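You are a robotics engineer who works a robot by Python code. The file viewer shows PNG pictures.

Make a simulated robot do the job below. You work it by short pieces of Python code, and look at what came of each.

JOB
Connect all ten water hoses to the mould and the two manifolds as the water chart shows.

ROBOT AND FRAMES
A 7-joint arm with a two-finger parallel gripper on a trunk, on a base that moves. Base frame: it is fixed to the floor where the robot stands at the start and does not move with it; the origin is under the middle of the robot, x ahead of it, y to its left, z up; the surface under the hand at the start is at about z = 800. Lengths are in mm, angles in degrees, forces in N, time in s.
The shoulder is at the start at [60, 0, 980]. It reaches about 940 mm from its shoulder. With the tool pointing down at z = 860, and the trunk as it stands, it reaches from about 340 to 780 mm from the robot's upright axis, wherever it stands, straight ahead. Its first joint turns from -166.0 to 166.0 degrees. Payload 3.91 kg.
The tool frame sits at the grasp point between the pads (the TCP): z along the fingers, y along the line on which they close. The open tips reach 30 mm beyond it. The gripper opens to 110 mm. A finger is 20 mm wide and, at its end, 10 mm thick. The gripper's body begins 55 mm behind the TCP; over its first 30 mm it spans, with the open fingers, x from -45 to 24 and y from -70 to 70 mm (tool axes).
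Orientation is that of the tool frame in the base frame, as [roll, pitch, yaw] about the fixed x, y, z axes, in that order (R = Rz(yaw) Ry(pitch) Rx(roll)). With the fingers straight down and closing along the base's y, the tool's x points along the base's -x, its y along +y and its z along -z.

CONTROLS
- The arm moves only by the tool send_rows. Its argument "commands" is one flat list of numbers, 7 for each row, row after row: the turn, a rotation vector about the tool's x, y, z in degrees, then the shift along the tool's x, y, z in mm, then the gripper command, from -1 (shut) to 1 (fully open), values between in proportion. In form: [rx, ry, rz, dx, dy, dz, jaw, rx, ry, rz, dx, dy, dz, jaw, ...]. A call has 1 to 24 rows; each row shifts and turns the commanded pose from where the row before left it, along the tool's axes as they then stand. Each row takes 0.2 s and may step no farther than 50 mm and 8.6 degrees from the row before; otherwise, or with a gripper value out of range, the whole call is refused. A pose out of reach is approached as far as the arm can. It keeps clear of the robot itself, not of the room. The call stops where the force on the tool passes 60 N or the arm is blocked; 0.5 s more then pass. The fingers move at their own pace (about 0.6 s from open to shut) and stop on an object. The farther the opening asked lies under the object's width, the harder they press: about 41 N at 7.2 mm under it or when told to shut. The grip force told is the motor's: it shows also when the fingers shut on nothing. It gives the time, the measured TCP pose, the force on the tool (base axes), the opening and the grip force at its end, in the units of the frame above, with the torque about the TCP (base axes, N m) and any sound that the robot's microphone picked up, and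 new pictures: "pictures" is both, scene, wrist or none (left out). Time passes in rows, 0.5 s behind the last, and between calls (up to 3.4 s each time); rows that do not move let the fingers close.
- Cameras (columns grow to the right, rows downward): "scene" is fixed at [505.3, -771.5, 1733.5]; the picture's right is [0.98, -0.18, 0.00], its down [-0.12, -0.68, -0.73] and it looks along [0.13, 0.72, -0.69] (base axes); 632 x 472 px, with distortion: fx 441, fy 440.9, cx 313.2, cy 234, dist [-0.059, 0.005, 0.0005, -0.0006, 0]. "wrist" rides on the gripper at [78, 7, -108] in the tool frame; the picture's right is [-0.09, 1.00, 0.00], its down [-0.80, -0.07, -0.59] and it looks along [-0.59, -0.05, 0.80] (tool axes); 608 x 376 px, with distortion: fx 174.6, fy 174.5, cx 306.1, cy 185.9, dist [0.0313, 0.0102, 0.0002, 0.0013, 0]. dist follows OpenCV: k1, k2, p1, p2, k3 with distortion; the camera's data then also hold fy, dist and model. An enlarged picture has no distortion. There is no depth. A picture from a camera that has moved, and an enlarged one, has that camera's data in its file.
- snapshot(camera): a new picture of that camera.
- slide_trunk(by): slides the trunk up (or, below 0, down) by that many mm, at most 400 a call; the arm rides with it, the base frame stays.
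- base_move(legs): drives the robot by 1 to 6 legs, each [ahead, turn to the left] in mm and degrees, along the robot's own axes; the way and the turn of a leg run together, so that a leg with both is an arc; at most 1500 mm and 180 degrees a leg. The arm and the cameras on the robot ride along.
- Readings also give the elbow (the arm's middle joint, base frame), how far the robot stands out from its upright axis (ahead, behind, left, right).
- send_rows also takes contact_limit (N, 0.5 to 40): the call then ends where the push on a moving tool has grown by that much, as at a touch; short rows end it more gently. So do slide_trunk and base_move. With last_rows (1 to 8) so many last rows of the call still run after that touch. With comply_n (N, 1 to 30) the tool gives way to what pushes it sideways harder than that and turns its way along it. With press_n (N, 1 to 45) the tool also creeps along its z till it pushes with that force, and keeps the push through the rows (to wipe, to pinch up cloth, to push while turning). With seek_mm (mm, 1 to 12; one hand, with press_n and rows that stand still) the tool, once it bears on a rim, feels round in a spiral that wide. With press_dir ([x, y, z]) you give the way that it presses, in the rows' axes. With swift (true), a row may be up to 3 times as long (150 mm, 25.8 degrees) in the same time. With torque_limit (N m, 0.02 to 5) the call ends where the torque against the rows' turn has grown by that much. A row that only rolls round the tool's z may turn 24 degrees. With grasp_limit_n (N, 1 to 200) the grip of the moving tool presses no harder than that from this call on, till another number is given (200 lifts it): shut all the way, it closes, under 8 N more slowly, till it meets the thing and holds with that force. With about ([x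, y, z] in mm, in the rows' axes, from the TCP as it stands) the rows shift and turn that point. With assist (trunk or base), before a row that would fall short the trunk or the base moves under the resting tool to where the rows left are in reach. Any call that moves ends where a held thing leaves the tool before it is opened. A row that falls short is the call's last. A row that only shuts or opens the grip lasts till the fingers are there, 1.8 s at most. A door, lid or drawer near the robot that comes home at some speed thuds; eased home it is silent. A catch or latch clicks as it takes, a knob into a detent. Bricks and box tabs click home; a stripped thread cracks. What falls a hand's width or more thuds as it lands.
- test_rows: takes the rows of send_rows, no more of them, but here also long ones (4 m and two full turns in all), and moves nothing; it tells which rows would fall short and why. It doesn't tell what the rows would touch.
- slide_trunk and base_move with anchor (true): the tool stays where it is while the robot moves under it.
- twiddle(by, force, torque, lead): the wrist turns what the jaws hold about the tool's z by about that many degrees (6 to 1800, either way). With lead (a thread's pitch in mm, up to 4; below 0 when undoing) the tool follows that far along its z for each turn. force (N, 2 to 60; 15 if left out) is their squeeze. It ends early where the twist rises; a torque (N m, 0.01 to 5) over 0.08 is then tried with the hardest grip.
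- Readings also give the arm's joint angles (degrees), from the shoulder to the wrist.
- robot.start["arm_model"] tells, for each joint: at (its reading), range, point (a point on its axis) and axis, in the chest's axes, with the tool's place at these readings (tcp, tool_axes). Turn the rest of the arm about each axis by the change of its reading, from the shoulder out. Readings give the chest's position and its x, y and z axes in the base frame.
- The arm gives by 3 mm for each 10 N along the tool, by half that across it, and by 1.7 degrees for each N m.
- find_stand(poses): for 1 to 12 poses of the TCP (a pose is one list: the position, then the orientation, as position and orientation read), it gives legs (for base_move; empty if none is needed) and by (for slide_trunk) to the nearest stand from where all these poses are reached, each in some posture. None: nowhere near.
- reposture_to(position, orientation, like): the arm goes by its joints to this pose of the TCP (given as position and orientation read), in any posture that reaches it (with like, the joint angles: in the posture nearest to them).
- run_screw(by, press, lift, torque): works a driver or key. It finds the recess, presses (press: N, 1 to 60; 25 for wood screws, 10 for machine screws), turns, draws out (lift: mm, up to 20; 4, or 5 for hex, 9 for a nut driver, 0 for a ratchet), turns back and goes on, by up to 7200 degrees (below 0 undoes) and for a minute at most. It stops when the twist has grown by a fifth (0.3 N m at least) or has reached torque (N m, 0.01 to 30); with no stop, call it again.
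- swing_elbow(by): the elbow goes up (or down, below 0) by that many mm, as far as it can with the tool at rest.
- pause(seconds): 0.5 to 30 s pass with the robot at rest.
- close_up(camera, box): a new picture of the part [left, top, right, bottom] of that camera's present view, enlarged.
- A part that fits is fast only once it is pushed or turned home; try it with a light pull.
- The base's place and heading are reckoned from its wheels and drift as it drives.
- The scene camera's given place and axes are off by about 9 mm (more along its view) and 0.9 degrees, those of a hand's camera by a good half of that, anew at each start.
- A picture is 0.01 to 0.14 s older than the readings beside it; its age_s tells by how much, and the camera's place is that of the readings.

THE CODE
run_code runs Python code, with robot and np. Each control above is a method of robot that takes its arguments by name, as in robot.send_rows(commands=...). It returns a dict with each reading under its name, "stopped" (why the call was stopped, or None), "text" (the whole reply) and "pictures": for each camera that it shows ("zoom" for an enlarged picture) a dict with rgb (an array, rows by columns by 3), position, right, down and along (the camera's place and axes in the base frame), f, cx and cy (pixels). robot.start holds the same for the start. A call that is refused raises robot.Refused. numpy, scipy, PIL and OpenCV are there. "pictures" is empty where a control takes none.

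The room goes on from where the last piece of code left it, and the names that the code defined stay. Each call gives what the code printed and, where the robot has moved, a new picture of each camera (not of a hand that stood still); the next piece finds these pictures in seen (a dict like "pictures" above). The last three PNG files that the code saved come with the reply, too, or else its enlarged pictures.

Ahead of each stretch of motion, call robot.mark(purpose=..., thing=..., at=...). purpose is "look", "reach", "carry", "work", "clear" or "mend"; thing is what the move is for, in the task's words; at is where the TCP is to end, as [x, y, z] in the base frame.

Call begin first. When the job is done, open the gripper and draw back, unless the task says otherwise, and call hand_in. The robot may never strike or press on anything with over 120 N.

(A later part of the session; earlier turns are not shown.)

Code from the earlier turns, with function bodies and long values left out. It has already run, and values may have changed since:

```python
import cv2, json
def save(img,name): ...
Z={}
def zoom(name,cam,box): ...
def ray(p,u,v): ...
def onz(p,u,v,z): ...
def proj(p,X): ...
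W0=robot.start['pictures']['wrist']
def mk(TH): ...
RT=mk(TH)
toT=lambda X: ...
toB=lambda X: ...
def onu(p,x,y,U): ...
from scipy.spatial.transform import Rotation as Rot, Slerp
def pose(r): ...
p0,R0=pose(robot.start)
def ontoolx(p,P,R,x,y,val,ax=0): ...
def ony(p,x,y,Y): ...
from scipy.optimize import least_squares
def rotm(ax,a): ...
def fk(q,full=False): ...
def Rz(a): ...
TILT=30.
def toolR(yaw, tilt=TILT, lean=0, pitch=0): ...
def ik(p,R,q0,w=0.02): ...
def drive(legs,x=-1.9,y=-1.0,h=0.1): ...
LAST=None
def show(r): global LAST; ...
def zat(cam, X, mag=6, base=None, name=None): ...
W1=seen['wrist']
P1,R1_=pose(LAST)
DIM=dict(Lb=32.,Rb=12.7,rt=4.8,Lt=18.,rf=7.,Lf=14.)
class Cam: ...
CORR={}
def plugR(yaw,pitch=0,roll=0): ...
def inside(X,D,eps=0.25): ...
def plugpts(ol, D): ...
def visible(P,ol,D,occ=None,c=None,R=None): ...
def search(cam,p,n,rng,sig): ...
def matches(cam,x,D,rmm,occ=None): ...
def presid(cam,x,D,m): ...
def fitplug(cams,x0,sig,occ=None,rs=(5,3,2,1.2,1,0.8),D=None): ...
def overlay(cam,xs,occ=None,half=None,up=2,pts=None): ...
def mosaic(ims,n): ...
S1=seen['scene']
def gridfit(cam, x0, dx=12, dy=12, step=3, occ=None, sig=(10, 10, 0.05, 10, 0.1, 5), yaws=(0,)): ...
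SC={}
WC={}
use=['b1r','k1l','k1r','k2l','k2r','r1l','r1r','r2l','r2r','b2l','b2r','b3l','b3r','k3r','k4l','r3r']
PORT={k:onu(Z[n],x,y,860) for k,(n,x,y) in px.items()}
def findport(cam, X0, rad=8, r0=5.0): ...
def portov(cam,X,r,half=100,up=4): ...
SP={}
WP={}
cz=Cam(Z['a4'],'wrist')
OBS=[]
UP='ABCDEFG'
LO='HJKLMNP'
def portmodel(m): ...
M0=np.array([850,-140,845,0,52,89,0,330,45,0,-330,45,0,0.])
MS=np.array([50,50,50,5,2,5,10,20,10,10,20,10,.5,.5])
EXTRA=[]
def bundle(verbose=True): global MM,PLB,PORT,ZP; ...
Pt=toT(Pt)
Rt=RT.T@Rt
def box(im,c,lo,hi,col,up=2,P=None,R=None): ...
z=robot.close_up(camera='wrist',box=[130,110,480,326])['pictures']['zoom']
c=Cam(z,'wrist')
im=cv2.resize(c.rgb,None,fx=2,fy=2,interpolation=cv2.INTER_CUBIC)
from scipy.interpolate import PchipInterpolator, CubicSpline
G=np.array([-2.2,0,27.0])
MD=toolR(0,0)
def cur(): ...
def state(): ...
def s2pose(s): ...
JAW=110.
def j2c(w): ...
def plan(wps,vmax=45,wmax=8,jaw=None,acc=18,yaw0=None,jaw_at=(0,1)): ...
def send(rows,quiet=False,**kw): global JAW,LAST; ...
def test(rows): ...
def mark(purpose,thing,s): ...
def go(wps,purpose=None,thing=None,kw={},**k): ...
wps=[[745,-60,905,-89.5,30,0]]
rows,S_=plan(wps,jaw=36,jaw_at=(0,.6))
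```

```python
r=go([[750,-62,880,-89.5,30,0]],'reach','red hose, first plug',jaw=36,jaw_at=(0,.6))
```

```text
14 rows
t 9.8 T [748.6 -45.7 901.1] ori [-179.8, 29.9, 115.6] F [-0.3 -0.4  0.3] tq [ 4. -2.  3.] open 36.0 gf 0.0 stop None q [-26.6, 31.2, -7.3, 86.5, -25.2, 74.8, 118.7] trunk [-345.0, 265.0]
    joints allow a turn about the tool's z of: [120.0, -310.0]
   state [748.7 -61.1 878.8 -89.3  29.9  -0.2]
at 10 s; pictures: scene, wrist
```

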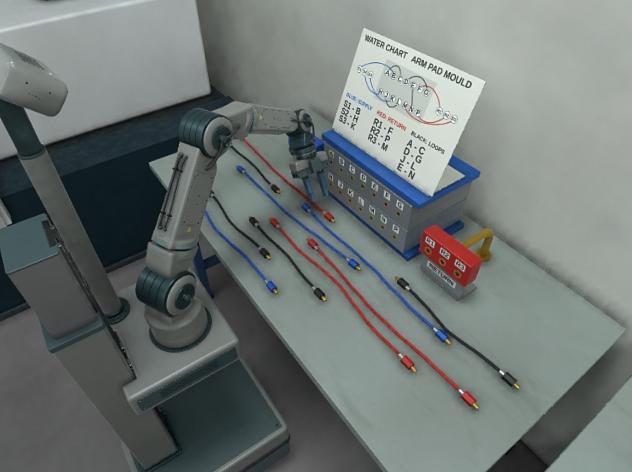

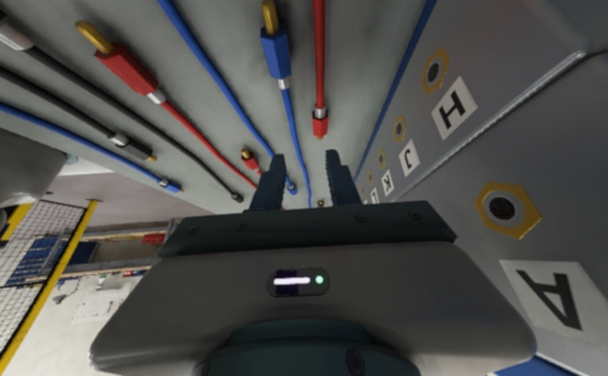

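```python
GRP=0
def wcam(X,mag=6,base=None):
    c=Cam(zat('wrist',X,mag,base),'wrist'); c.grp=GRP; return c
def scam(X,mag=6): return Cam(zat('scene',X,mag,S1),'scene')
def mkocc():
    P,R=cur(); w=LAST['opening']/2
    def occ(X):
        Y=(X-P)@R; ax=np.abs(Y[...,0]); ay=np.abs(Y[...,1]); z=Y[...,2]
        return ((ax<11.5)&(ay>w-.2)&(ay<w+np.where(z<8,17,11.5))&(z<31.5)&(z>-56))|((ax<25.5)&(ay<57)&(z<-53)&(z>-100))
    return occ
def addviews(plugs,ports,base=None):
    global GRP
    GRP+=1; base=base or robot.snapshot(camera='wrist')['pictures']['wrist']; occ=mkocc(); ims=[]; new=[]
    P,R=cur(); print('cam in tool',R.T@(toT(base['position'])-P))
    for k in plugs:
        X=PLB[k]; dist=np.linalg.norm(X-toT(base['position'])); mag=float(np.clip(dist/45,2,6))
        c=wcam(X,mag,base); x,e,n=gridfit(c,np.r_[X,SC[k][1][3]+.8,0,30],6,10,1,occ); print(k,x,round(e,2),n,x[:3]-X)
        new.append((c,k,c.p(x[:3])[0],1.0)); ims.append(overlay(c,[x],occ,half=200,up=2))
    for k in ports:
        X=PORT[k]; dist=np.linalg.norm(X-toT(base['position'])); mag=float(np.clip(dist/35,2,6))
        c=wcam(X,mag,base); Xf,r,e=findport(c,X,8,4.7); print(k,Xf-X,round(r,2),round(e,2)); new.append((c,k,c.p(Xf)[0],.7)); ims.append(portov(c,Xf,r,200,2))
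    save(mosaic(ims,4),'o.png'); return new
new=addviews(['r3r','b3l','r1l','k1r','b1r','r2l','b2r','k2r'],['A','H','J','K'])
```

```text
cam in tool [  76.9    6.  -107.6]
r3r [768.  -90.5 802.7 -89.2   0.   31.2] 0.65 94 [-1.4 -5.3 -0. ]
b3l [733.1 -10.2 802.7  90.1  -0.   32.2] 1.0 101 [-1.6 -4.   0. ]
r1l [610.3 -15.1 802.7  91.3  -0.   25.2] 0.94 101 [-3.9 -4.   0. ]
k1r [ 518.3 -111.3  802.7  -87.7    0.    33.7] 0.98 101 [-4.4 -5.8 -0. ]
b1r [ 470.3 -231.7  802.7  -87.5    0.    30.6] 0.73 98 [-4.2 -6.2 -0. ]
r2l [ 655.9 -160.5  802.7   91.    -0.    26.8] 0.65 93 [-2.8 -5.6 -0. ]
b2r [ 705.5 -293.3  802.7  -85.5    0.    30.3] 0.7 88 [-2.1 -6.  -0. ]
k2r [ 564.2 -323.9  802.7  -89.    -0.    34.4] 0.86 91 [-2.8 -5.5 -0. ]
A [ 0.  -4.9  1.7] 5.03 0.05
H [ 0.  -4.6 -0.1] 5.04 0.07
J [ 0.  -5.4 -0. ] 4.98 0.06
K [ 0.  -6.5 -0.2] 4.96 0.1
at 10 s; pictures: o.png
```

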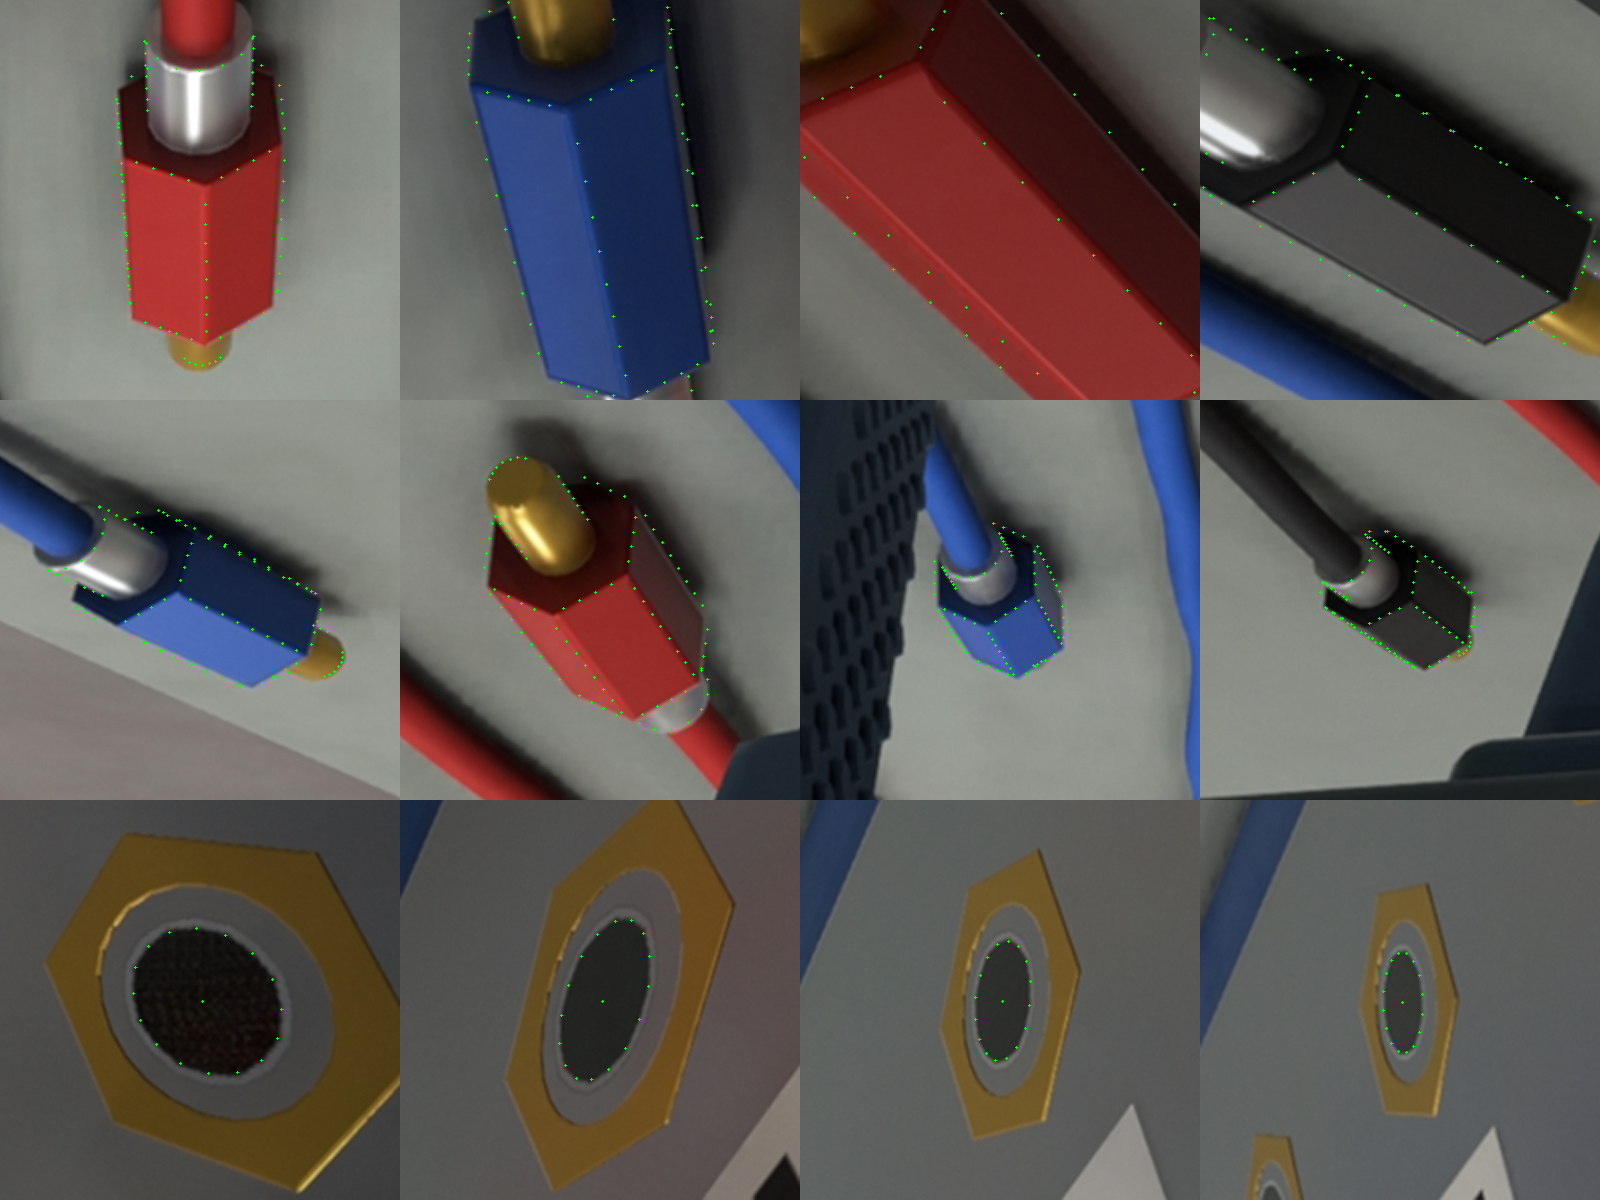

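```python
OBS+=new; bundle()
def fitdims(keys):
    global DIM
    names=['Lb','Rb','rt','Lt','rf','Lf']
    items=[]
    for o in OBS:
        if o[1] in keys:
            c=o[0]; X=c.on(*o[2],ZP); items.append([c,np.r_[X,SC[o[1]][1][3]+.9,0,30]])
    for it in range(3):
        for q in items: q[1]=fitplug([q[0]],q[1],(3,3,.02,3,.05,3),rs=(1,.8))[0]
        M=[matches(c,x,DIM,.8) for c,x in items]
        def f(y):
            D=dict(zip(names,y[:6])); r=np.concatenate([presid(c,x+np.r_[y[6+2*i:8+2*i],0,0,0,0],D,m) for i,((c,x),m) in enumerate(zip(items,M))]); return r
        s=least_squares(f,np.r_[[DIM[n] for n in names],np.zeros(2*len(items))],loss='soft_l1',f_scale=.7); DIM=dict(zip(names,s.x[:6])); print({k:round(v,2) for k,v in DIM.items()},np.median(np.abs(s.fun)))
fitdims(['r3r','b3l','r1l','k1r','b1r','r2l','r2r','r1r'])
for i,o in enumerate(OBS):
    if o[1] in SC:
        c=o[0]; x=fitplug([c],np.r_[c.on(*o[2],ZP),SC[o[1]][1][3]+.9,0,30],(3,3,.02,3,.05,3),rs=(1,.8,.6))[0]; OBS[i]=(c,o[1],c.p(x[:3])[0],o[3])
bundle(); print(PLB['r3r'])
```

```text
scene [ 2.16  2.5   3.01 -0.53 -0.45 -0.2 ] [2.76 2.9  4.31 0.06 0.12 0.11]
wrist [ 0.35 -0.71 -5.23 -0.55 -0.16  0.43] [1.11 2.24 2.05 0.07 0.12 0.11]
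zplug 805.27 2.89
ports [ 835.16 -152.49  852.04    0.89   50.24   87.43    1.02  323.21   43.76   -0.25 -321.64   45.36    0.02    0.06] 
 sd [1.17 1.1  2.86 0.16 0.18 0.35 3.13 4.84 3.68 0.26 1.18 0.3  0.21 0.15]
rms 0.34447245656374453
grp [[-0.01 -0.01 -0.03  0.02  0.01 -0.  ]
 [ 0.01 -0.01 -0.02 -0.03 -0.01  0.01]]
[]
{'Lb': np.float64(27.88), 'Rb': np.float64(10.5), 'rt': np.float64(4.45), 'Lt': np.float64(14.16), 'rf': np.float64(5.72), 'Lf': np.float64(12.26)} 0.39361586694076045
{'Lb': np.float64(27.9), 'Rb': np.float64(10.42), 'rt': np.float64(4.46), 'Lt': np.float64(14.15), 'rf': np.float64(5.69), 'Lf': np.float64(12.27)} 0.34443959564427173
{'Lb': np.float64(27.9), 'Rb': np.float64(10.41), 'rt': np.float64(4.46), 'Lt': np.float64(14.15), 'rf': np.float64(5.68), 'Lf': np.float64(12.27)} 0.3447275447617097
scene [ 2.98  2.99  0.89 -0.52 -0.49 -0.25] [2.77 2.93 4.29 0.06 0.12 0.11]
wrist [ 0.28 -0.81 -5.77 -0.55 -0.11  0.37] [1.11 2.26 2.07 0.07 0.12 0.11]
zplug 805.44 2.92
ports [ 835.48 -152.28  851.89    0.94   50.34   87.61    0.97  323.71   43.94   -0.1  -322.14   45.28    0.01    0.07] 
 sd [1.17 1.11 2.89 0.16 0.18 0.35 3.13 4.85 3.68 0.26 1.17 0.3  0.21 0.15]
rms 0.2462162512788823
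grp [[-0.02 -0.04  0.    0.01  0.02  0.  ]
 [ 0.02  0.02 -0.05 -0.02 -0.02  0.01]]
[]
[767.  -85.7 805.4]
at 10 s; pictures: none, as the robot has not moved
```

```python
r=robot.snapshot(camera='wrist'); print({k:v for k,v in r.items() if k!='pictures'}); w=r['pictures']['wrist']
print(w['position'],seen['wrist']['position'],LAST['pictures'].keys())
def fkbase(r):
    p,R=fk(np.array(r['joint angles'])); C=np.array(r['chest axes']).T; return np.array(r['chest position'])+C@p,C@R
P,R=pose(LAST); Pf,Rf=fkbase(LAST); print(P,Pf,Rf.T@(w['position']-Pf), np.degrees(Rot.from_matrix(Rf.T@R).as_rotvec()))
with np.printoptions(precision=2):
    for (pp,RR),ww in (((p0,R0),W0),((P1,R1_),W1),((P,R),w)):
        Mc=np.stack([ww['right'],ww['down'],ww['along']],1); print(RR.T@(ww['position']-pp),Rot.from_matrix(RR.T@Mc).as_euler('xyz',degrees=True))
z=robot.close_up(camera='wrist',box=[240,120,380,207])['pictures']['zoom']; c=Cam(z,'wrist'); im=cv2.resize(c.rgb,None,fx=2,fy=2,interpolation=cv2.INTER_CUBIC)
Pt,Rt=cur(); box(im,c,(-10,18,0),(10,28,30),(255,0,0)); box(im,c,(-10,-28,0),(10,-18,30),(255,0,0)); save(im,'o2.png')
z=zat('scene',Pt,6,S1); c=Cam(z,'scene'); im=cv2.resize(c.rgb,None,fx=2,fy=2,interpolation=cv2.INTER_CUBIC)
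box(im,c,(-10,18,0),(10,28,30),(255,0,0)); box(im,c,(-10,-28,0),(10,-18,30),(255,0,0)); save(im,'o1.png')
```

```text
{'stopped': None, 'text': 'taken', 'taken': ''}
[652.5 383.7 956. ] [652.5 383.7 956. ] dict_keys([])
[698.7 272.5 901.1] [699.2 272.3 900. ] [  76.6    5.8 -108.8] [0. 0. 0.]
[  77.8    6.7 -110.5] [-36.47   0.06  94.99]
[  78.16    7.31 -108.76] [-36.58   0.01  94.98]
[  76.87    6.01 -107.56] [-36.4    0.21  94.99]
at 10 s; pictures: o2.png, o1.png
```

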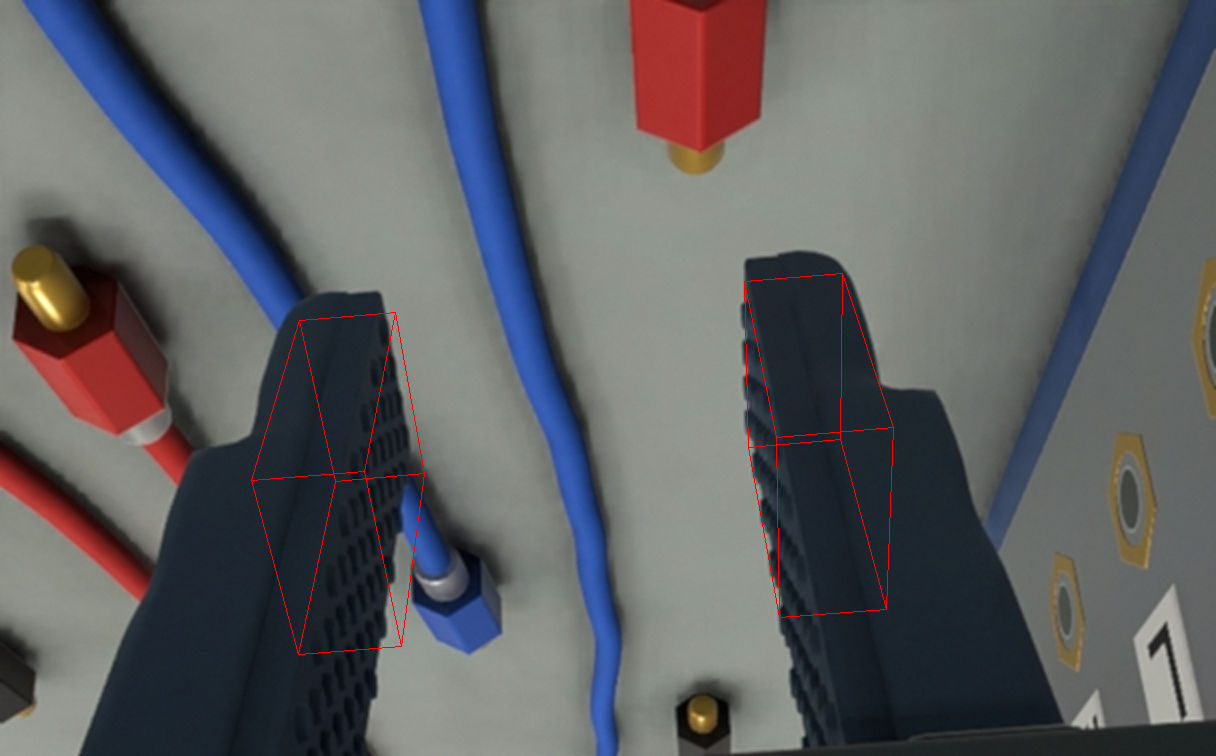

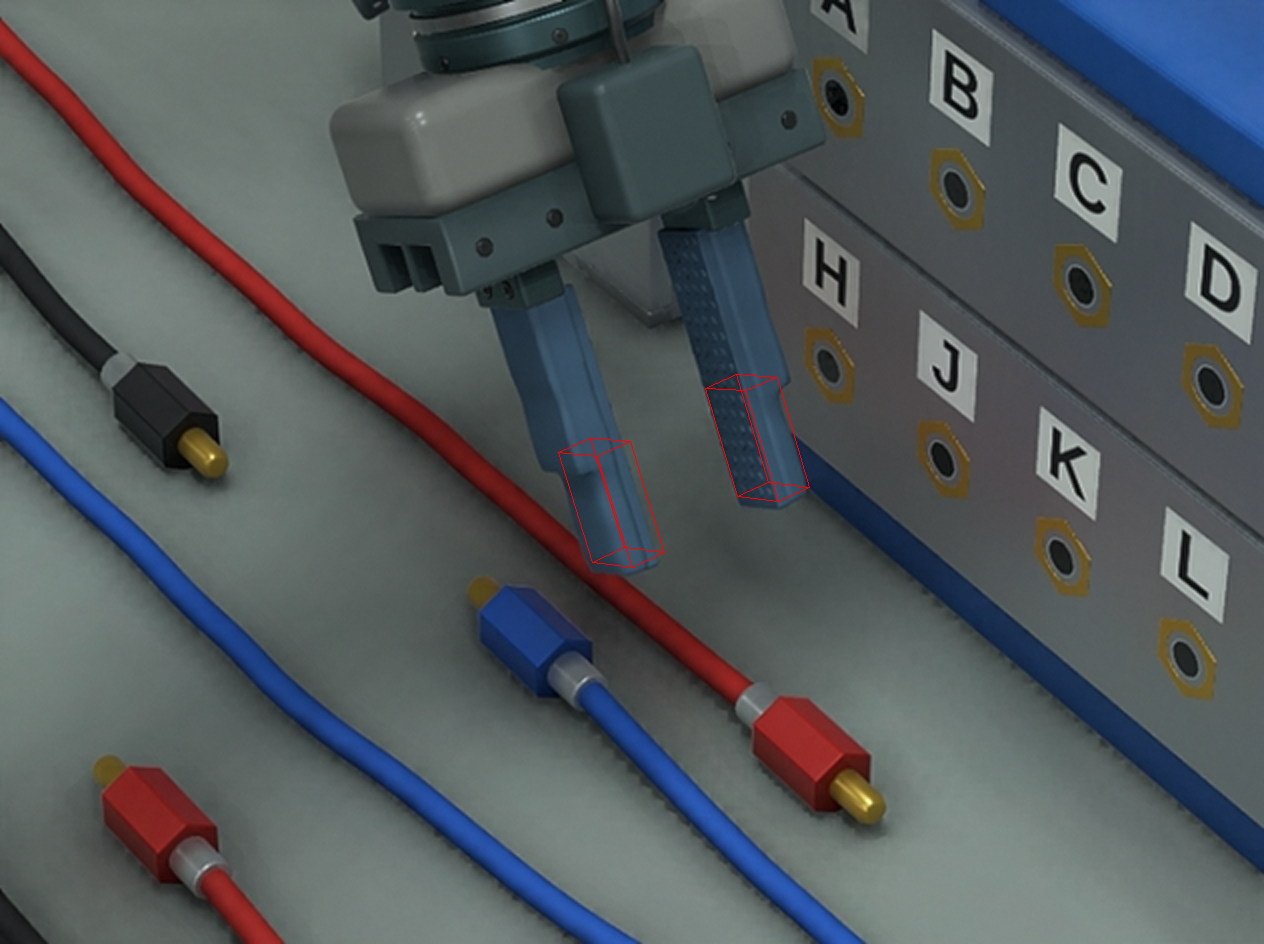

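```python
cA=Cam(Z['g2'],'wrist'); zB=robot.close_up(camera='wrist',box=[240,120,380,207])['pictures']['zoom']; cB=Cam(zB,'wrist')
MOUNT_T=np.array([77.8,6.7,-108.3]); MOUNT_R=Rot.from_euler('xyz',[-36.48,0.09,94.99],degrees=True).as_matrix()
def toolray(c,x,y,corr):
    d=np.array([(x-c.cx)/c.f,(y-c.cy)/c.f,1]); return MOUNT_T+MOUNT_R@corr[:3], MOUNT_R@Rot.from_rotvec(np.radians(corr[3:])).as_matrix()@d
FP=[(cA,186,68,-55),(cA,412,47,55),(cB,190.5,146.3,-18),(cB,372.7,129.3,18)]
for al in (0,-2,-4,-6):
    corr=CORR['wrist'].copy(); corr[2]=al; out=[]
    for c,x,y,w in FP:
        o,d=toolray(c,x,y,corr); out.append(o+d*(30-o[2])/d[2])
    with np.printoptions(precision=2): print(al,np.array(out).ravel(),(out[1][1]-out[0][1])-(out[3][1]-out[2][1]))
```

```text
0 [ 11.29 -53.    30.    11.9   53.92  30.    11.4  -18.19  30.    11.63  18.1   30.  ] 70.62370879693006
-2 [ 11.69 -53.59  30.    12.31  54.57  30.    11.8  -18.38  30.    12.03  18.33  30.  ] 71.44777853018503
-4 [ 12.09 -54.19  30.    12.72  55.22  30.    12.21 -18.58  30.    12.44  18.56  30.  ] 72.27184826344003
-6 [ 12.49 -54.79  30.    13.13  55.86  30.    12.61 -18.77  30.    12.84  18.79  30.  ] 73.09591799669502
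at 10 s; pictures: 102_zoom.png
```

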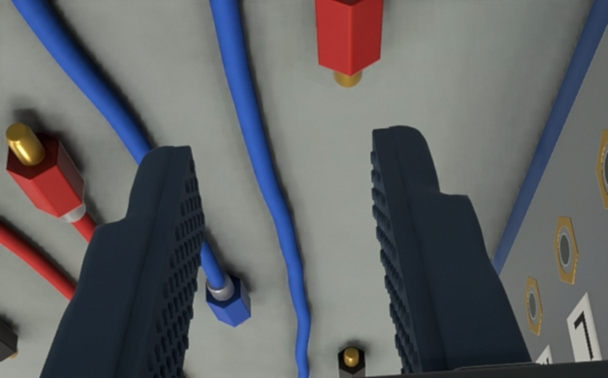

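```python
def fingerres(y,D):
    out=[]
    for c,x,yy,w in FP:
        o,d=toolray(c,x,yy,y[6:12]); out.append(o+d*(29.5-o[2])/d[2])
    out=np.array(out)
    return np.array([(out[:,0].mean()-9.7)/0.8,((out[1,1]-out[0,1])-(out[3,1]-out[2,1])-74.1)/0.7,out[:,1].mean()/0.3])
EXTRA[:]=[fingerres]
def bestpose(r,w=None):
    P,R=pose(r); Pf,Rf=fkbase(r); Ps=[P,Pf]; Rs=[R,Rf]; wt=[1,.5]
    if w is not None:
        Mc=np.stack([w['right'],w['down'],w['along']],1); U,_,V=np.linalg.svd(Mc); Rc=U@V@MOUNT_R.T
        Ps.append(w['position']-Rc@MOUNT_T); Rs.append(Rc); wt.append(1.5)
    return toT(np.average(Ps,0,wt)),RT.T@Rot.from_matrix(np.array(Rs)).mean(wt).as_matrix()
_cache={}
def wsnap():
    key=LAST['t']
    if key not in _cache: _cache.clear(); _cache[key]=robot.snapshot(camera='wrist')['pictures']['wrist']
    return _cache[key]
def cur(): return bestpose(LAST,wsnap())
def wcam(X,mag=6,base=None):
    c=Cam(zat('wrist',X,mag,wsnap()),'wrist'); c.grp=GRP
    P,R=cur(); c.o0=P+R@MOUNT_T; c.R0=R@MOUNT_R; c.setcorr(CORR['wrist']); return c
bundle(); print(PLB['r3r'],state(), fingerres(np.r_[np.zeros(6),CORR['wrist']],None))
c=wcam(PLB['r3r'],5); x,e,n=gridfit(c,np.r_[PLB['r3r'],-89.3,0,30],3,4,1,mkocc()); print(x,e)
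x,e,n=fitplug([c],x,(10,10,10,5,.05,5),mkocc(),rs=(1,.8,.6)); print(x,e)
```

```text
scene [ 3.16  0.32  3.62 -0.5  -0.5  -0.26] [2.67 1.64 3.05 0.06 0.12 0.11]
wrist [ 0.35  2.   -6.82 -0.52 -0.11  0.37] [0.43 0.72 0.92 0.07 0.12 0.11]
zplug 809.07 1.07
ports [ 835.32 -151.66  855.36    0.95   50.16   87.3     0.88  322.47   43.92   -0.06 -320.99   45.04    0.01    0.07] 
 sd [0.66 0.83 1.02 0.15 0.13 0.27 3.13 4.76 3.67 0.26 0.8  0.25 0.21 0.15]
rms 0.248704448850832
grp [[-0.   -0.24 -0.01  0.04  0.02  0.01]
 [ 0.18  0.12 -0.06 -0.04 -0.01  0.  ]]
[]
[767.1 -85.3 809.1] [748.6 -61.7 878.4 -89.3  29.9  -0.1] [ 0.6 -0.1  0.3]
[767.1 -84.5 809.1 -89.5  -0.   30.6] 0.40026671143880355
[767.2 -85.1 808.6 -89.6  -0.   30.5] 0.3657030629864261
at 10 s; pictures: 104_zoom.png
```

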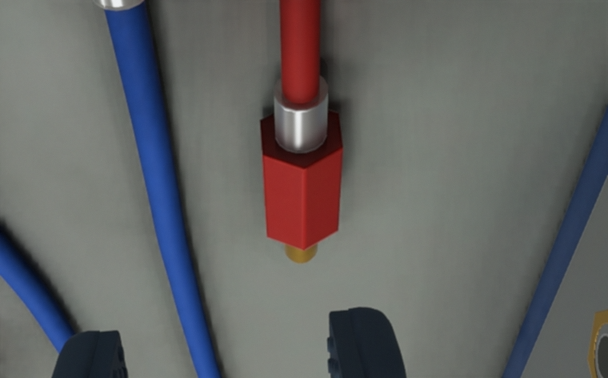

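```python
def priors(y,D): return np.array([(y[17]-50)/.03,(y[12]-809)/.7,y[19]/.5,y[22]/.5,(y[21]-y[24])/.2,(y[20]+y[23])/1.])
EXTRA[:]=[fingerres,priors]; bundle(); print(PLB['r3r'])
X=PLB['r3r']
r=go([[X[0]-2,X[1]+7,ZP+28,-89.5],[X[0],X[1],ZP+1,-89.5]],'reach','red hose, first plug',vmax=25,acc=8)
```

```text
scene [ 2.39  0.36  7.19 -0.5  -0.47 -0.24] [2.59 1.43 1.24 0.06 0.11 0.11]
wrist [ 0.26  2.   -5.98 -0.52 -0.13  0.39] [0.42 0.52 0.67 0.07 0.12 0.11]
zplug 809.27 0.57
ports [ 834.73 -151.64  855.44    0.92   50.01   87.04   -0.05  320.15   44.9    -0.07 -320.09   44.9    -0.01    0.07] 
 sd [0.5  0.78 0.59 0.15 0.03 0.15 0.29 0.46 0.26 0.22 0.28 0.2  0.2  0.15]
rms 0.25363925836848356
grp [[-0.13 -0.28  0.21  0.04  0.02  0.01]
 [ 0.09  0.17 -0.22 -0.05 -0.03 -0.  ]]
[]
[766.7 -85.4 809.3]
6 rows
t 11.4 T [767.4 -70.4 836.2] ori [179.6, 30.3, 114.9] F [-0.3  0.   0.2] tq [-0.  4.  3.] open 36.0 gf 0.0 stop None q [-24.6, 36.9, -8.6, 88.4, -26.0, 66.6, 120.0] trunk [-345.0, 265.0]
    joints allow a turn about the tool's z of: [110.0, -310.0]
   state [767.4 -85.1 814.2 -89.7  30.3   0.3]
at 11 s; pictures: scene, wrist
```

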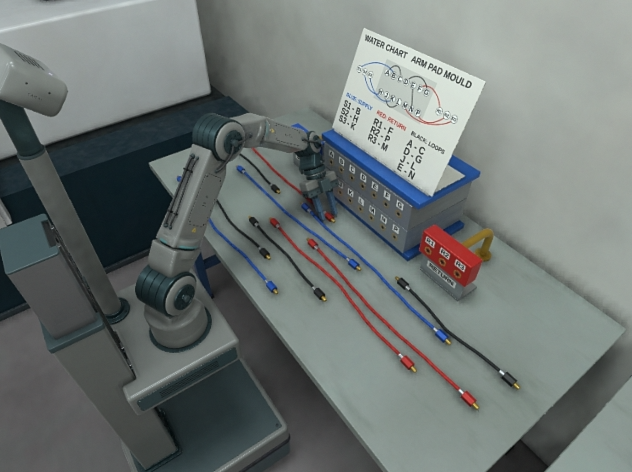

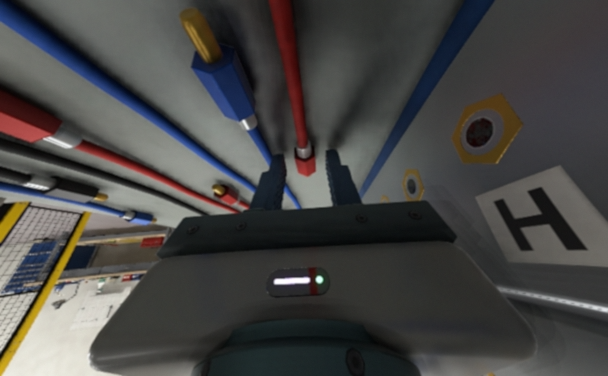

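```python
def three(r=None):
    r=r or LAST; w=wsnap(); P,R=pose(r); Pf,Rf=fkbase(r); Mc=np.stack([w['right'],w['down'],w['along']],1); Rc=Mc@MOUNT_R.T
    print('three',toT(P),toT(Pf),toT(w['position']-Rc@MOUNT_T))
three(); print(LAST['chest position'])
c=wcam(PLB['r3r'],5); x,e,n=gridfit(c,np.r_[PLB['r3r'],-89.3,0,30],4,6,1,mkocc()); print(x,e)
x,e,n=fitplug([c],x,(10,10,10,5,.05,5),mkocc(),rs=(1,.8,.6)); print(x,e)
P,R=cur(); print('in tool',R.T@(x[:3]-P))
cs=scam(PLB['r3r']+[0,0,20]); 
new=addviews(['b3l','r2l','k1r'],['H','J'])
save(mosaic([overlay(c,[x],mkocc(),half=350),overlay(cs,[x],mkocc(),half=350,up=3)],2),'o1.png')
```

```text
three [767.4 -70.4 836.2] [767.9 -69.8 835. ] [766.8 -69.  837.1]
[218.1, -63.4, 899.5]
[767.2 -85.1 809.3 -89.7  -0.   31. ] 0.2830449551238379
[767.2 -84.4 809.7 -89.6  -0.   30.9] 0.2571352709747753
in tool [ 0.7 -0.2 30.6]
cam in tool [  78.     6.5 -109.2]
b3l [733.2  -5.5 809.3  90.3   0.   31.7] 0.58 97 [0.4 1.  0. ]
r2l [ 656.3 -154.8  809.3   90.7   -0.    28.9] 0.88 95 [-0.6 -0.2  0. ]
k1r [ 520.1 -105.8  809.3  -89.     0.    31. ] 1.09 99 [-1.6  0.2  0. ]
H [0.  2.1 0.8] 4.85 0.05
J [0.  2.5 0.9] 4.82 0.05
at 11 s; pictures: o.png, o1.png
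```

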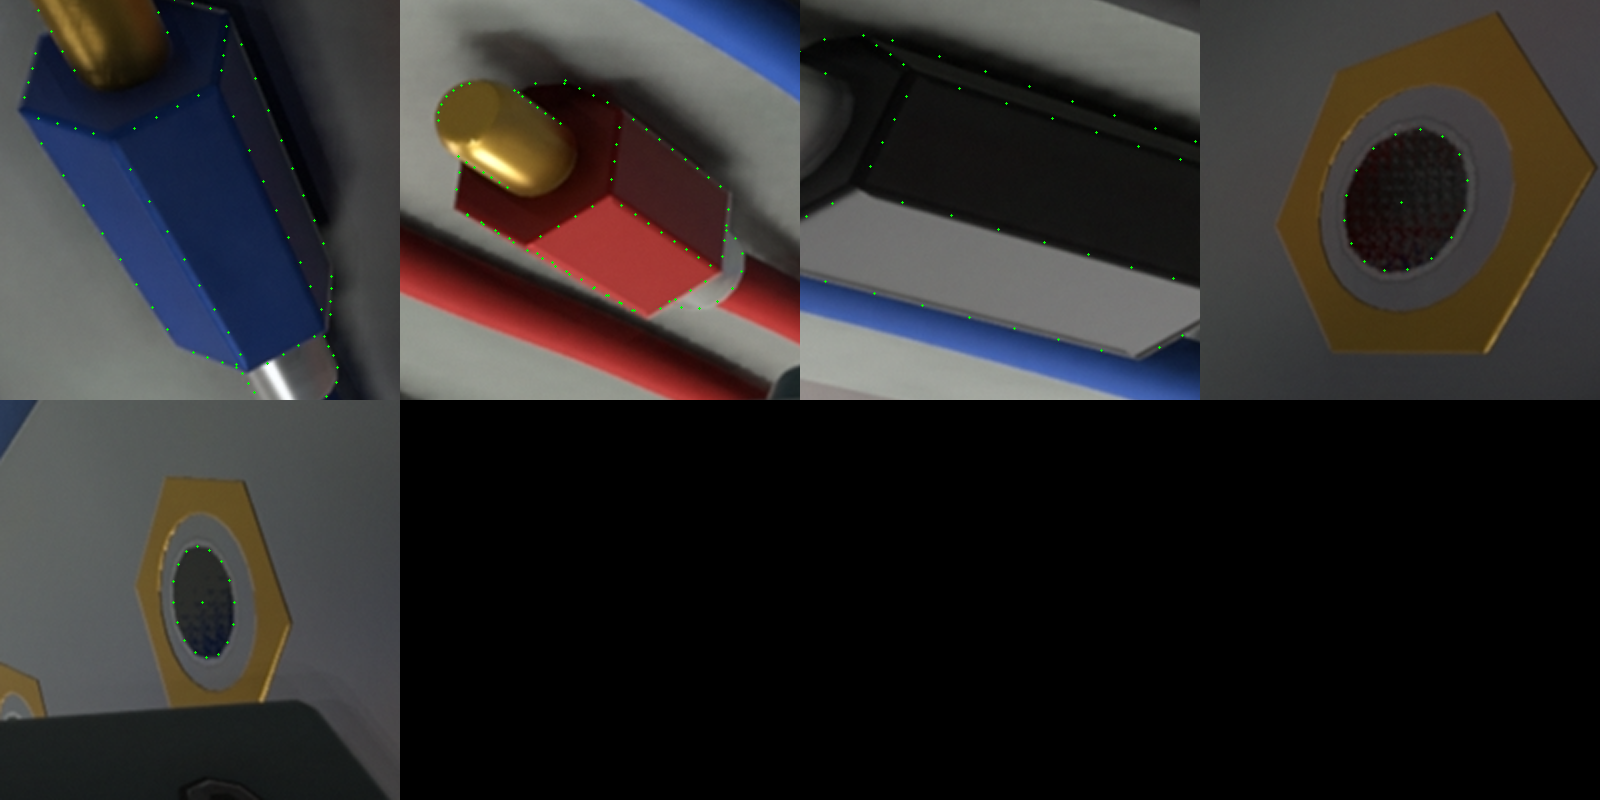

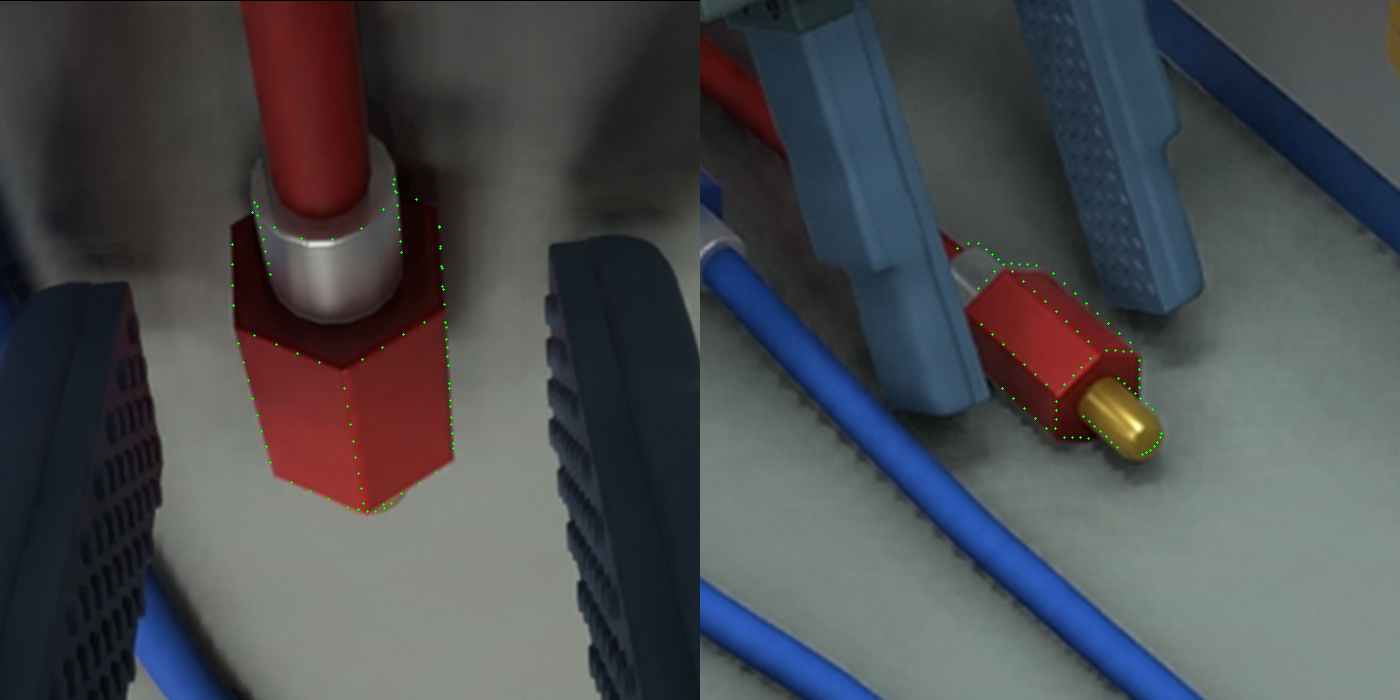

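```python
OBS+=new
def step(d,n=1,jaw=None,rot=None):
    # rows for a table-frame shift d in n equal rows
    P,R=cur(); j=j2c(JAW if jaw is None else jaw); rv=np.zeros(3) if rot is None else R.T@np.array(rot,float)/n
    return [[*rv,*(R.T@np.array(d,float)/n),j]]*n
def still(n=1,jaw=None): return [[0,0,0,0,0,0,j2c(JAW if jaw is None else jaw)]]*n
r=send(step([0,0.5,-3.8],1)+still(1),contact_limit=4)
r=send(still(1,0)+still(1,0))
def inhand(show_=True,x0=None):
    P,R=cur(); s=state(); occ=mkocc()
    c=wcam(s[:3],5); x0=np.r_[s[:3],s[3],0,30] if x0 is None else x0
    x,e,n=gridfit(c,x0,4,4,1,occ); x,e,n=fitplug([c],x,(10,10,10,5,5,10),occ,rs=(1.2,1,.8,.6))
    print('plug',x,round(e,2),n,'in tool',R.T@(x[:3]-P))
    cs=scam(s[:3]+[0,0,10])
    if show_: save(mosaic([overlay(c,[x],occ,half=350),overlay(cs,[x],occ,half=350,up=3)],2),'o1.png')
    return x
three(); x=inhand()
```

```text
t 11.9 T [767.  -70.7 831.3] ori [179.7, 30.2, 114.9] F [-0.7  0.9  0.5] tq [-4.  1.  0.] open 36.0 gf 0.2 stop None q [-24.6, 37.2, -8.7, 88.6, -26.0, 66.1, 120.3] trunk [-345.0, 265.0]
    joints allow a turn about the tool's z of: [110.0, -320.0]
   state [767.6 -86.1 809.6 -89.8  30.2   0.2]
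t 12.7 T [766.9 -70.7 831.4] ori [179.7, 30.2, 114.9] F [ 0.1 -1.3  0.3] tq [ 4.  0. -2.] open 19.4 gf 41.4 stop None q [-24.6, 37.2, -8.7, 88.5, -26.0, 66.1, 120.3] trunk [-345.0, 265.0]
    mean force: [0.27, -0.18, -0.21] | joints allow a turn about the tool's z of: [110.0, -320.0]
   state [767.6 -86.  809.8 -89.8  30.2   0.3]
three [766.9 -70.7 831.4] [768.7 -70.2 831.4] [767.4 -70.6 832.6]
plug [767.2 -83.9 810.  -89.7  -0.7  31. ] 0.28 86 in tool [-0.4 -0.4 25.8]
at 13 s; pictures: scene, wrist, o1.png
```

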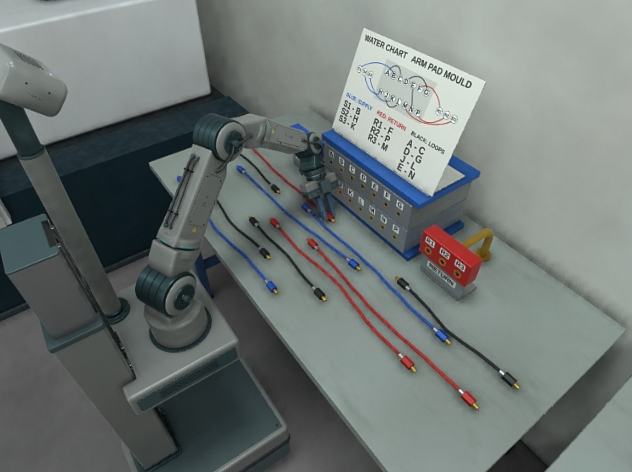

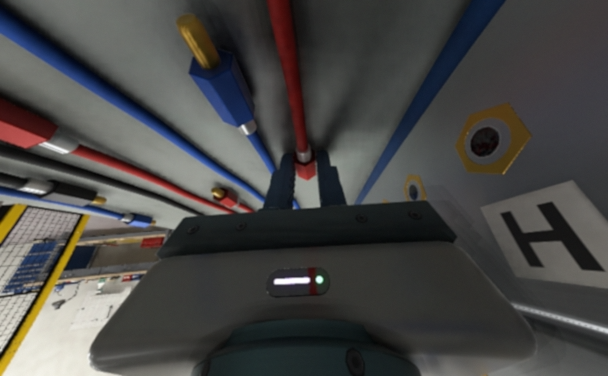

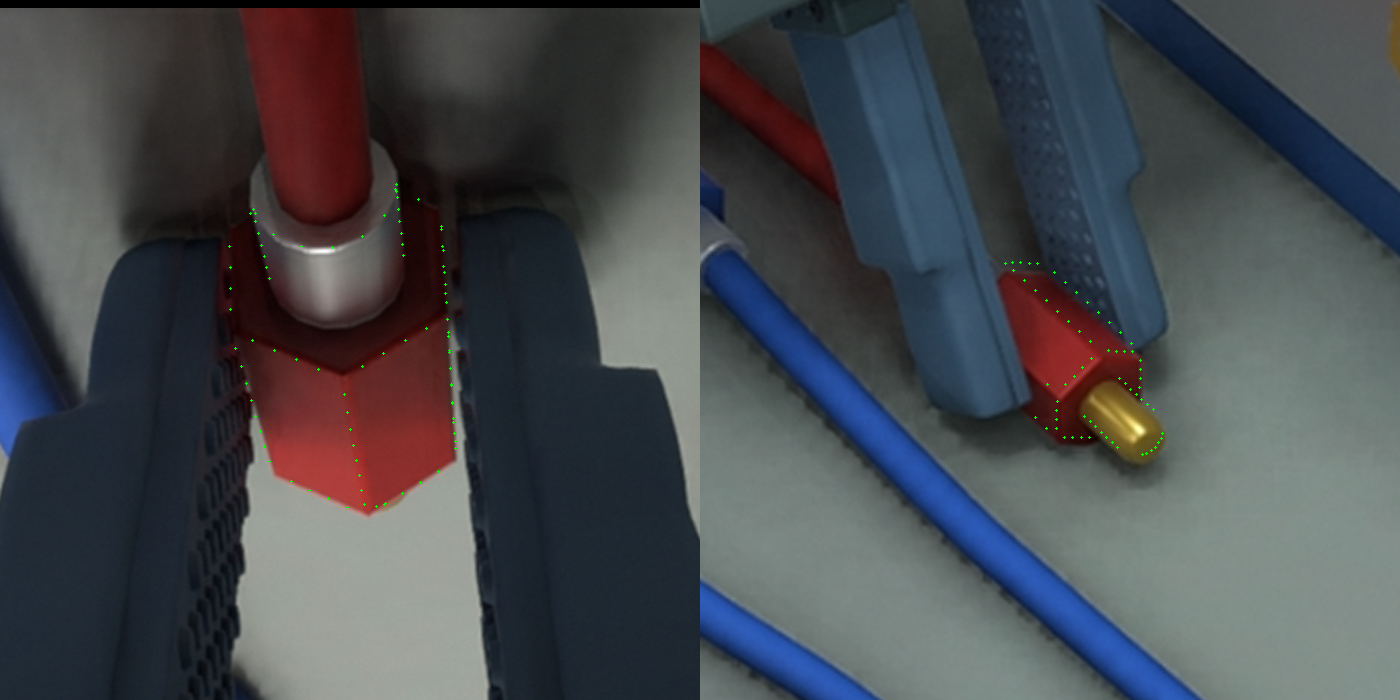

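```python
bundle(); YM=MM[3]; T_=PORT['R2']; print(T_,YM)
wps=[[762,-115,840,-89.5],[760,-290,890,-80],[762,-440,902,-40],[778,T_[1],T_[2],-3],[T_[0]-28-14,T_[1]-0.7,T_[2],YM]]
rows,S_=plan(wps,vmax=38,acc=12); test(rows)
r=go(wps,'carry','red hose to port R2',vmax=38,acc=12)
```

```text
scene [ 3.2  -0.01  7.88 -0.5  -0.5  -0.26] [2.44 1.41 1.21 0.06 0.11 0.1 ]
wrist [ 0.23  1.99 -5.47 -0.51 -0.09  0.37] [0.41 0.5  0.68 0.06 0.11 0.09]
zplug 809.25 0.56
ports [ 835.12 -151.3   855.38    0.95   50.     87.03   -0.05  320.07   44.89   -0.06 -320.01   44.89   -0.01    0.07] 
 sd [0.43 0.73 0.57 0.14 0.03 0.15 0.29 0.46 0.25 0.22 0.27 0.2  0.2  0.15]
rms 0.2555221022408783
grp [[-0.01 -0.16  0.05  0.02  0.01  0.  ]
 [ 0.37  0.03 -0.93 -0.05 -0.03 -0.01]
 [-0.28  0.03  0.83  0.02  0.02  0.02]]
[]
[ 840.4 -471.3  900.3] 0.9503199061192391
test 19 every row is in reach
19 rows
t 17.0 T [ 786.1 -471.6  922.1] ori [-179.9, 30.0, -154.2] F [ 0.7 -0.4 -1.1] tq [-2. -4. -2.] open 19.4 gf 40.9 stop None q [56.0, 32.7, 30.0, 84.6, 0.9, 40.8, -34.9] trunk [-345.0, 265.0]
    joints allow a turn about the tool's z of: [240.0, -170.0]
   state [ 800.6 -472.2  899.6    0.8   30.    -0.1]
at 17 s; pictures: scene, wrist
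```

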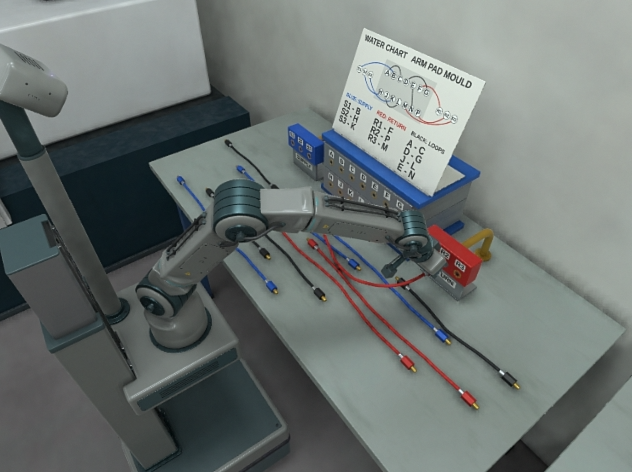

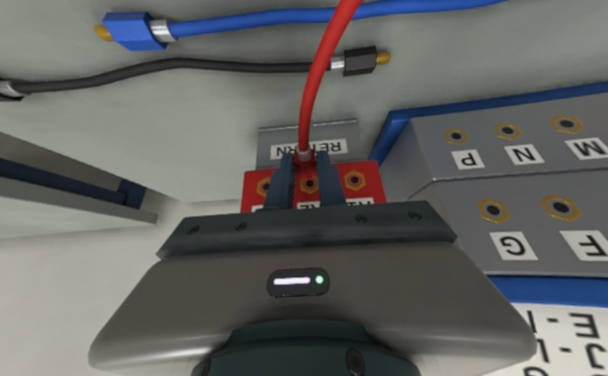

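```python
def portobs(ports,rad=5):
    out=[];ims=[]; o=toT(wsnap()['position'])
    for k in ports:
        X=PORT[k]; mag=float(np.clip(np.linalg.norm(X-o)/30,2,6))
        c=wcam(X,mag); Xf,r,e=findport(c,X,rad,4.85); ok=(e<0.16)&(abs(r-4.85)<.3)
        print(k,Xf-X,round(r,2),round(e,2),'' if ok else 'BAD',end='; ')
        if ok: out.append((c,k,c.p(Xf)[0],.6))
        ims.append(portov(c,Xf,r,120,2))
    print(); return out,ims
GRP+=1; three()
new,ims=portobs(['R1','R2','R3','P','N','M','G','F']); save(mosaic(ims,4),'o2.png')
x=inhand()
zoom('s','scene',[280,190,480,340]);
```

```text
three [ 786.1 -471.6  922.1] [ 783.6 -474.   921.4] [ 785.1 -472.2  921.9]
R1 [0.  0.3 0.7] 4.89 0.05 ; R2 [0.  0.4 0.7] 4.86 0.05 ; R3 [0.  0.3 0.6] 4.77 0.1 ; P [0.  0.2 0.5] 4.91 0.05 ; N [0.  0.2 0.6] 4.95 0.05 ; M [0.  0.2 0.5] 4.96 0.05 ; G [0.  0.4 0.4] 4.96 0.05 ; F [0.  0.5 0.4] 4.97 0.05 ; 
plug [ 797.5 -472.3  900.3    1.1    0.    29.1] 0.41 86 in tool [ 0.1 -0.1 24.9]
at 19 s; pictures: o2.png, o1.png, s.png
```

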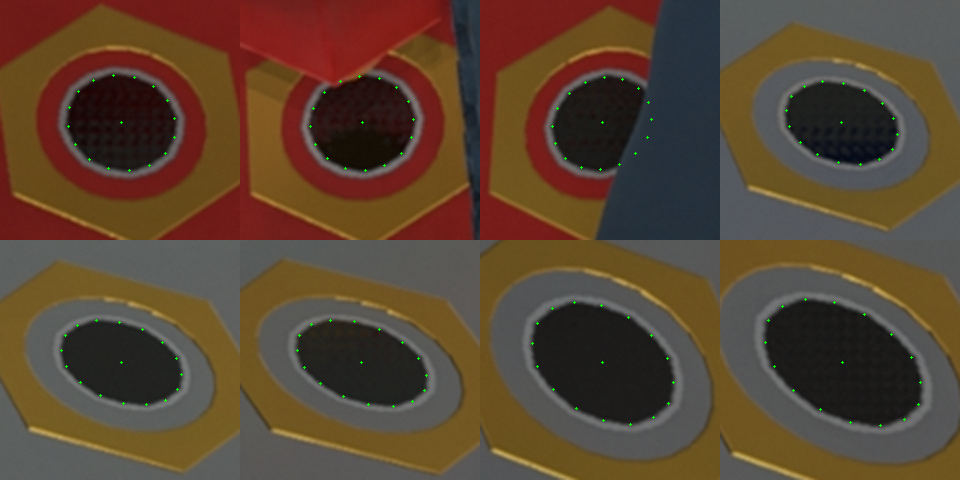

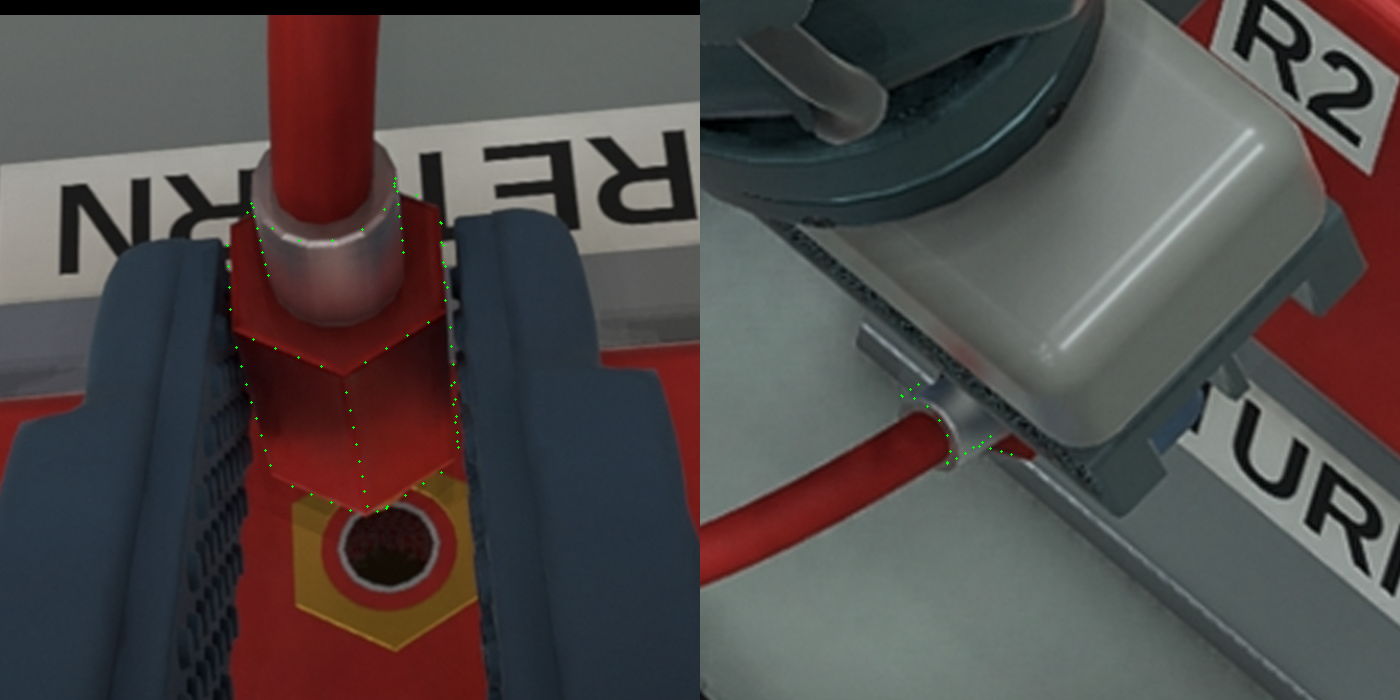

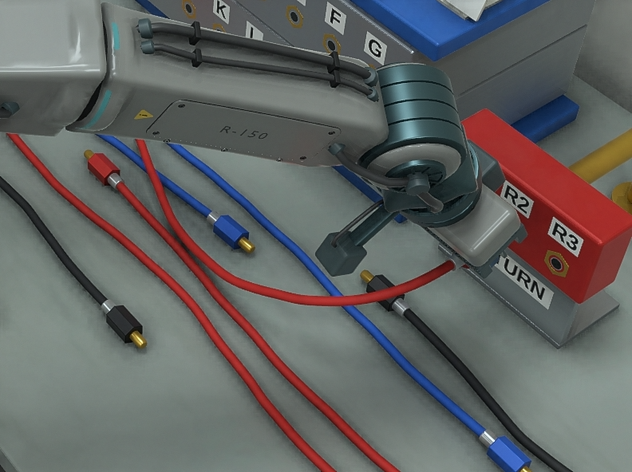

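```python
OBS+=new
AXN=Rz(YM)@np.array([1.,0,0])
s=state(); mark('work','red hose into port R2',[*(s[:3]+AXN*29),YM])
r=send(step(AXN*8+[0,.6,1.0])+step(AXN*23,6),contact_limit=12)
```

```text
t 21.2 T [ 808.3 -472.9  923.1] ori [-180.0, 29.8, -154.4] F [-2.8 -0.6  0.5] tq [-1. -6. -5.] open 19.4 gf 41.1 stop stopped in row 7: the force on the tool changed by as much as was asked; the commanded pose now lies on the row's line, as far along as the tool got q [52.5, 35.3, 28.5, 79.7, -0.5, 42.8, -32.6] trunk [-344.0, 266.0]
    joints allow a turn about the tool's z of: [230.0, -170.0] | stopped in row 7: the force on the tool changed by as much as was asked; the commanded pose now lies on the row's line, as far along as the tool got
   state [ 823.  -471.7  900.9    0.8   29.8   -0. ]
at 21 s; pictures: scene, wrist
```

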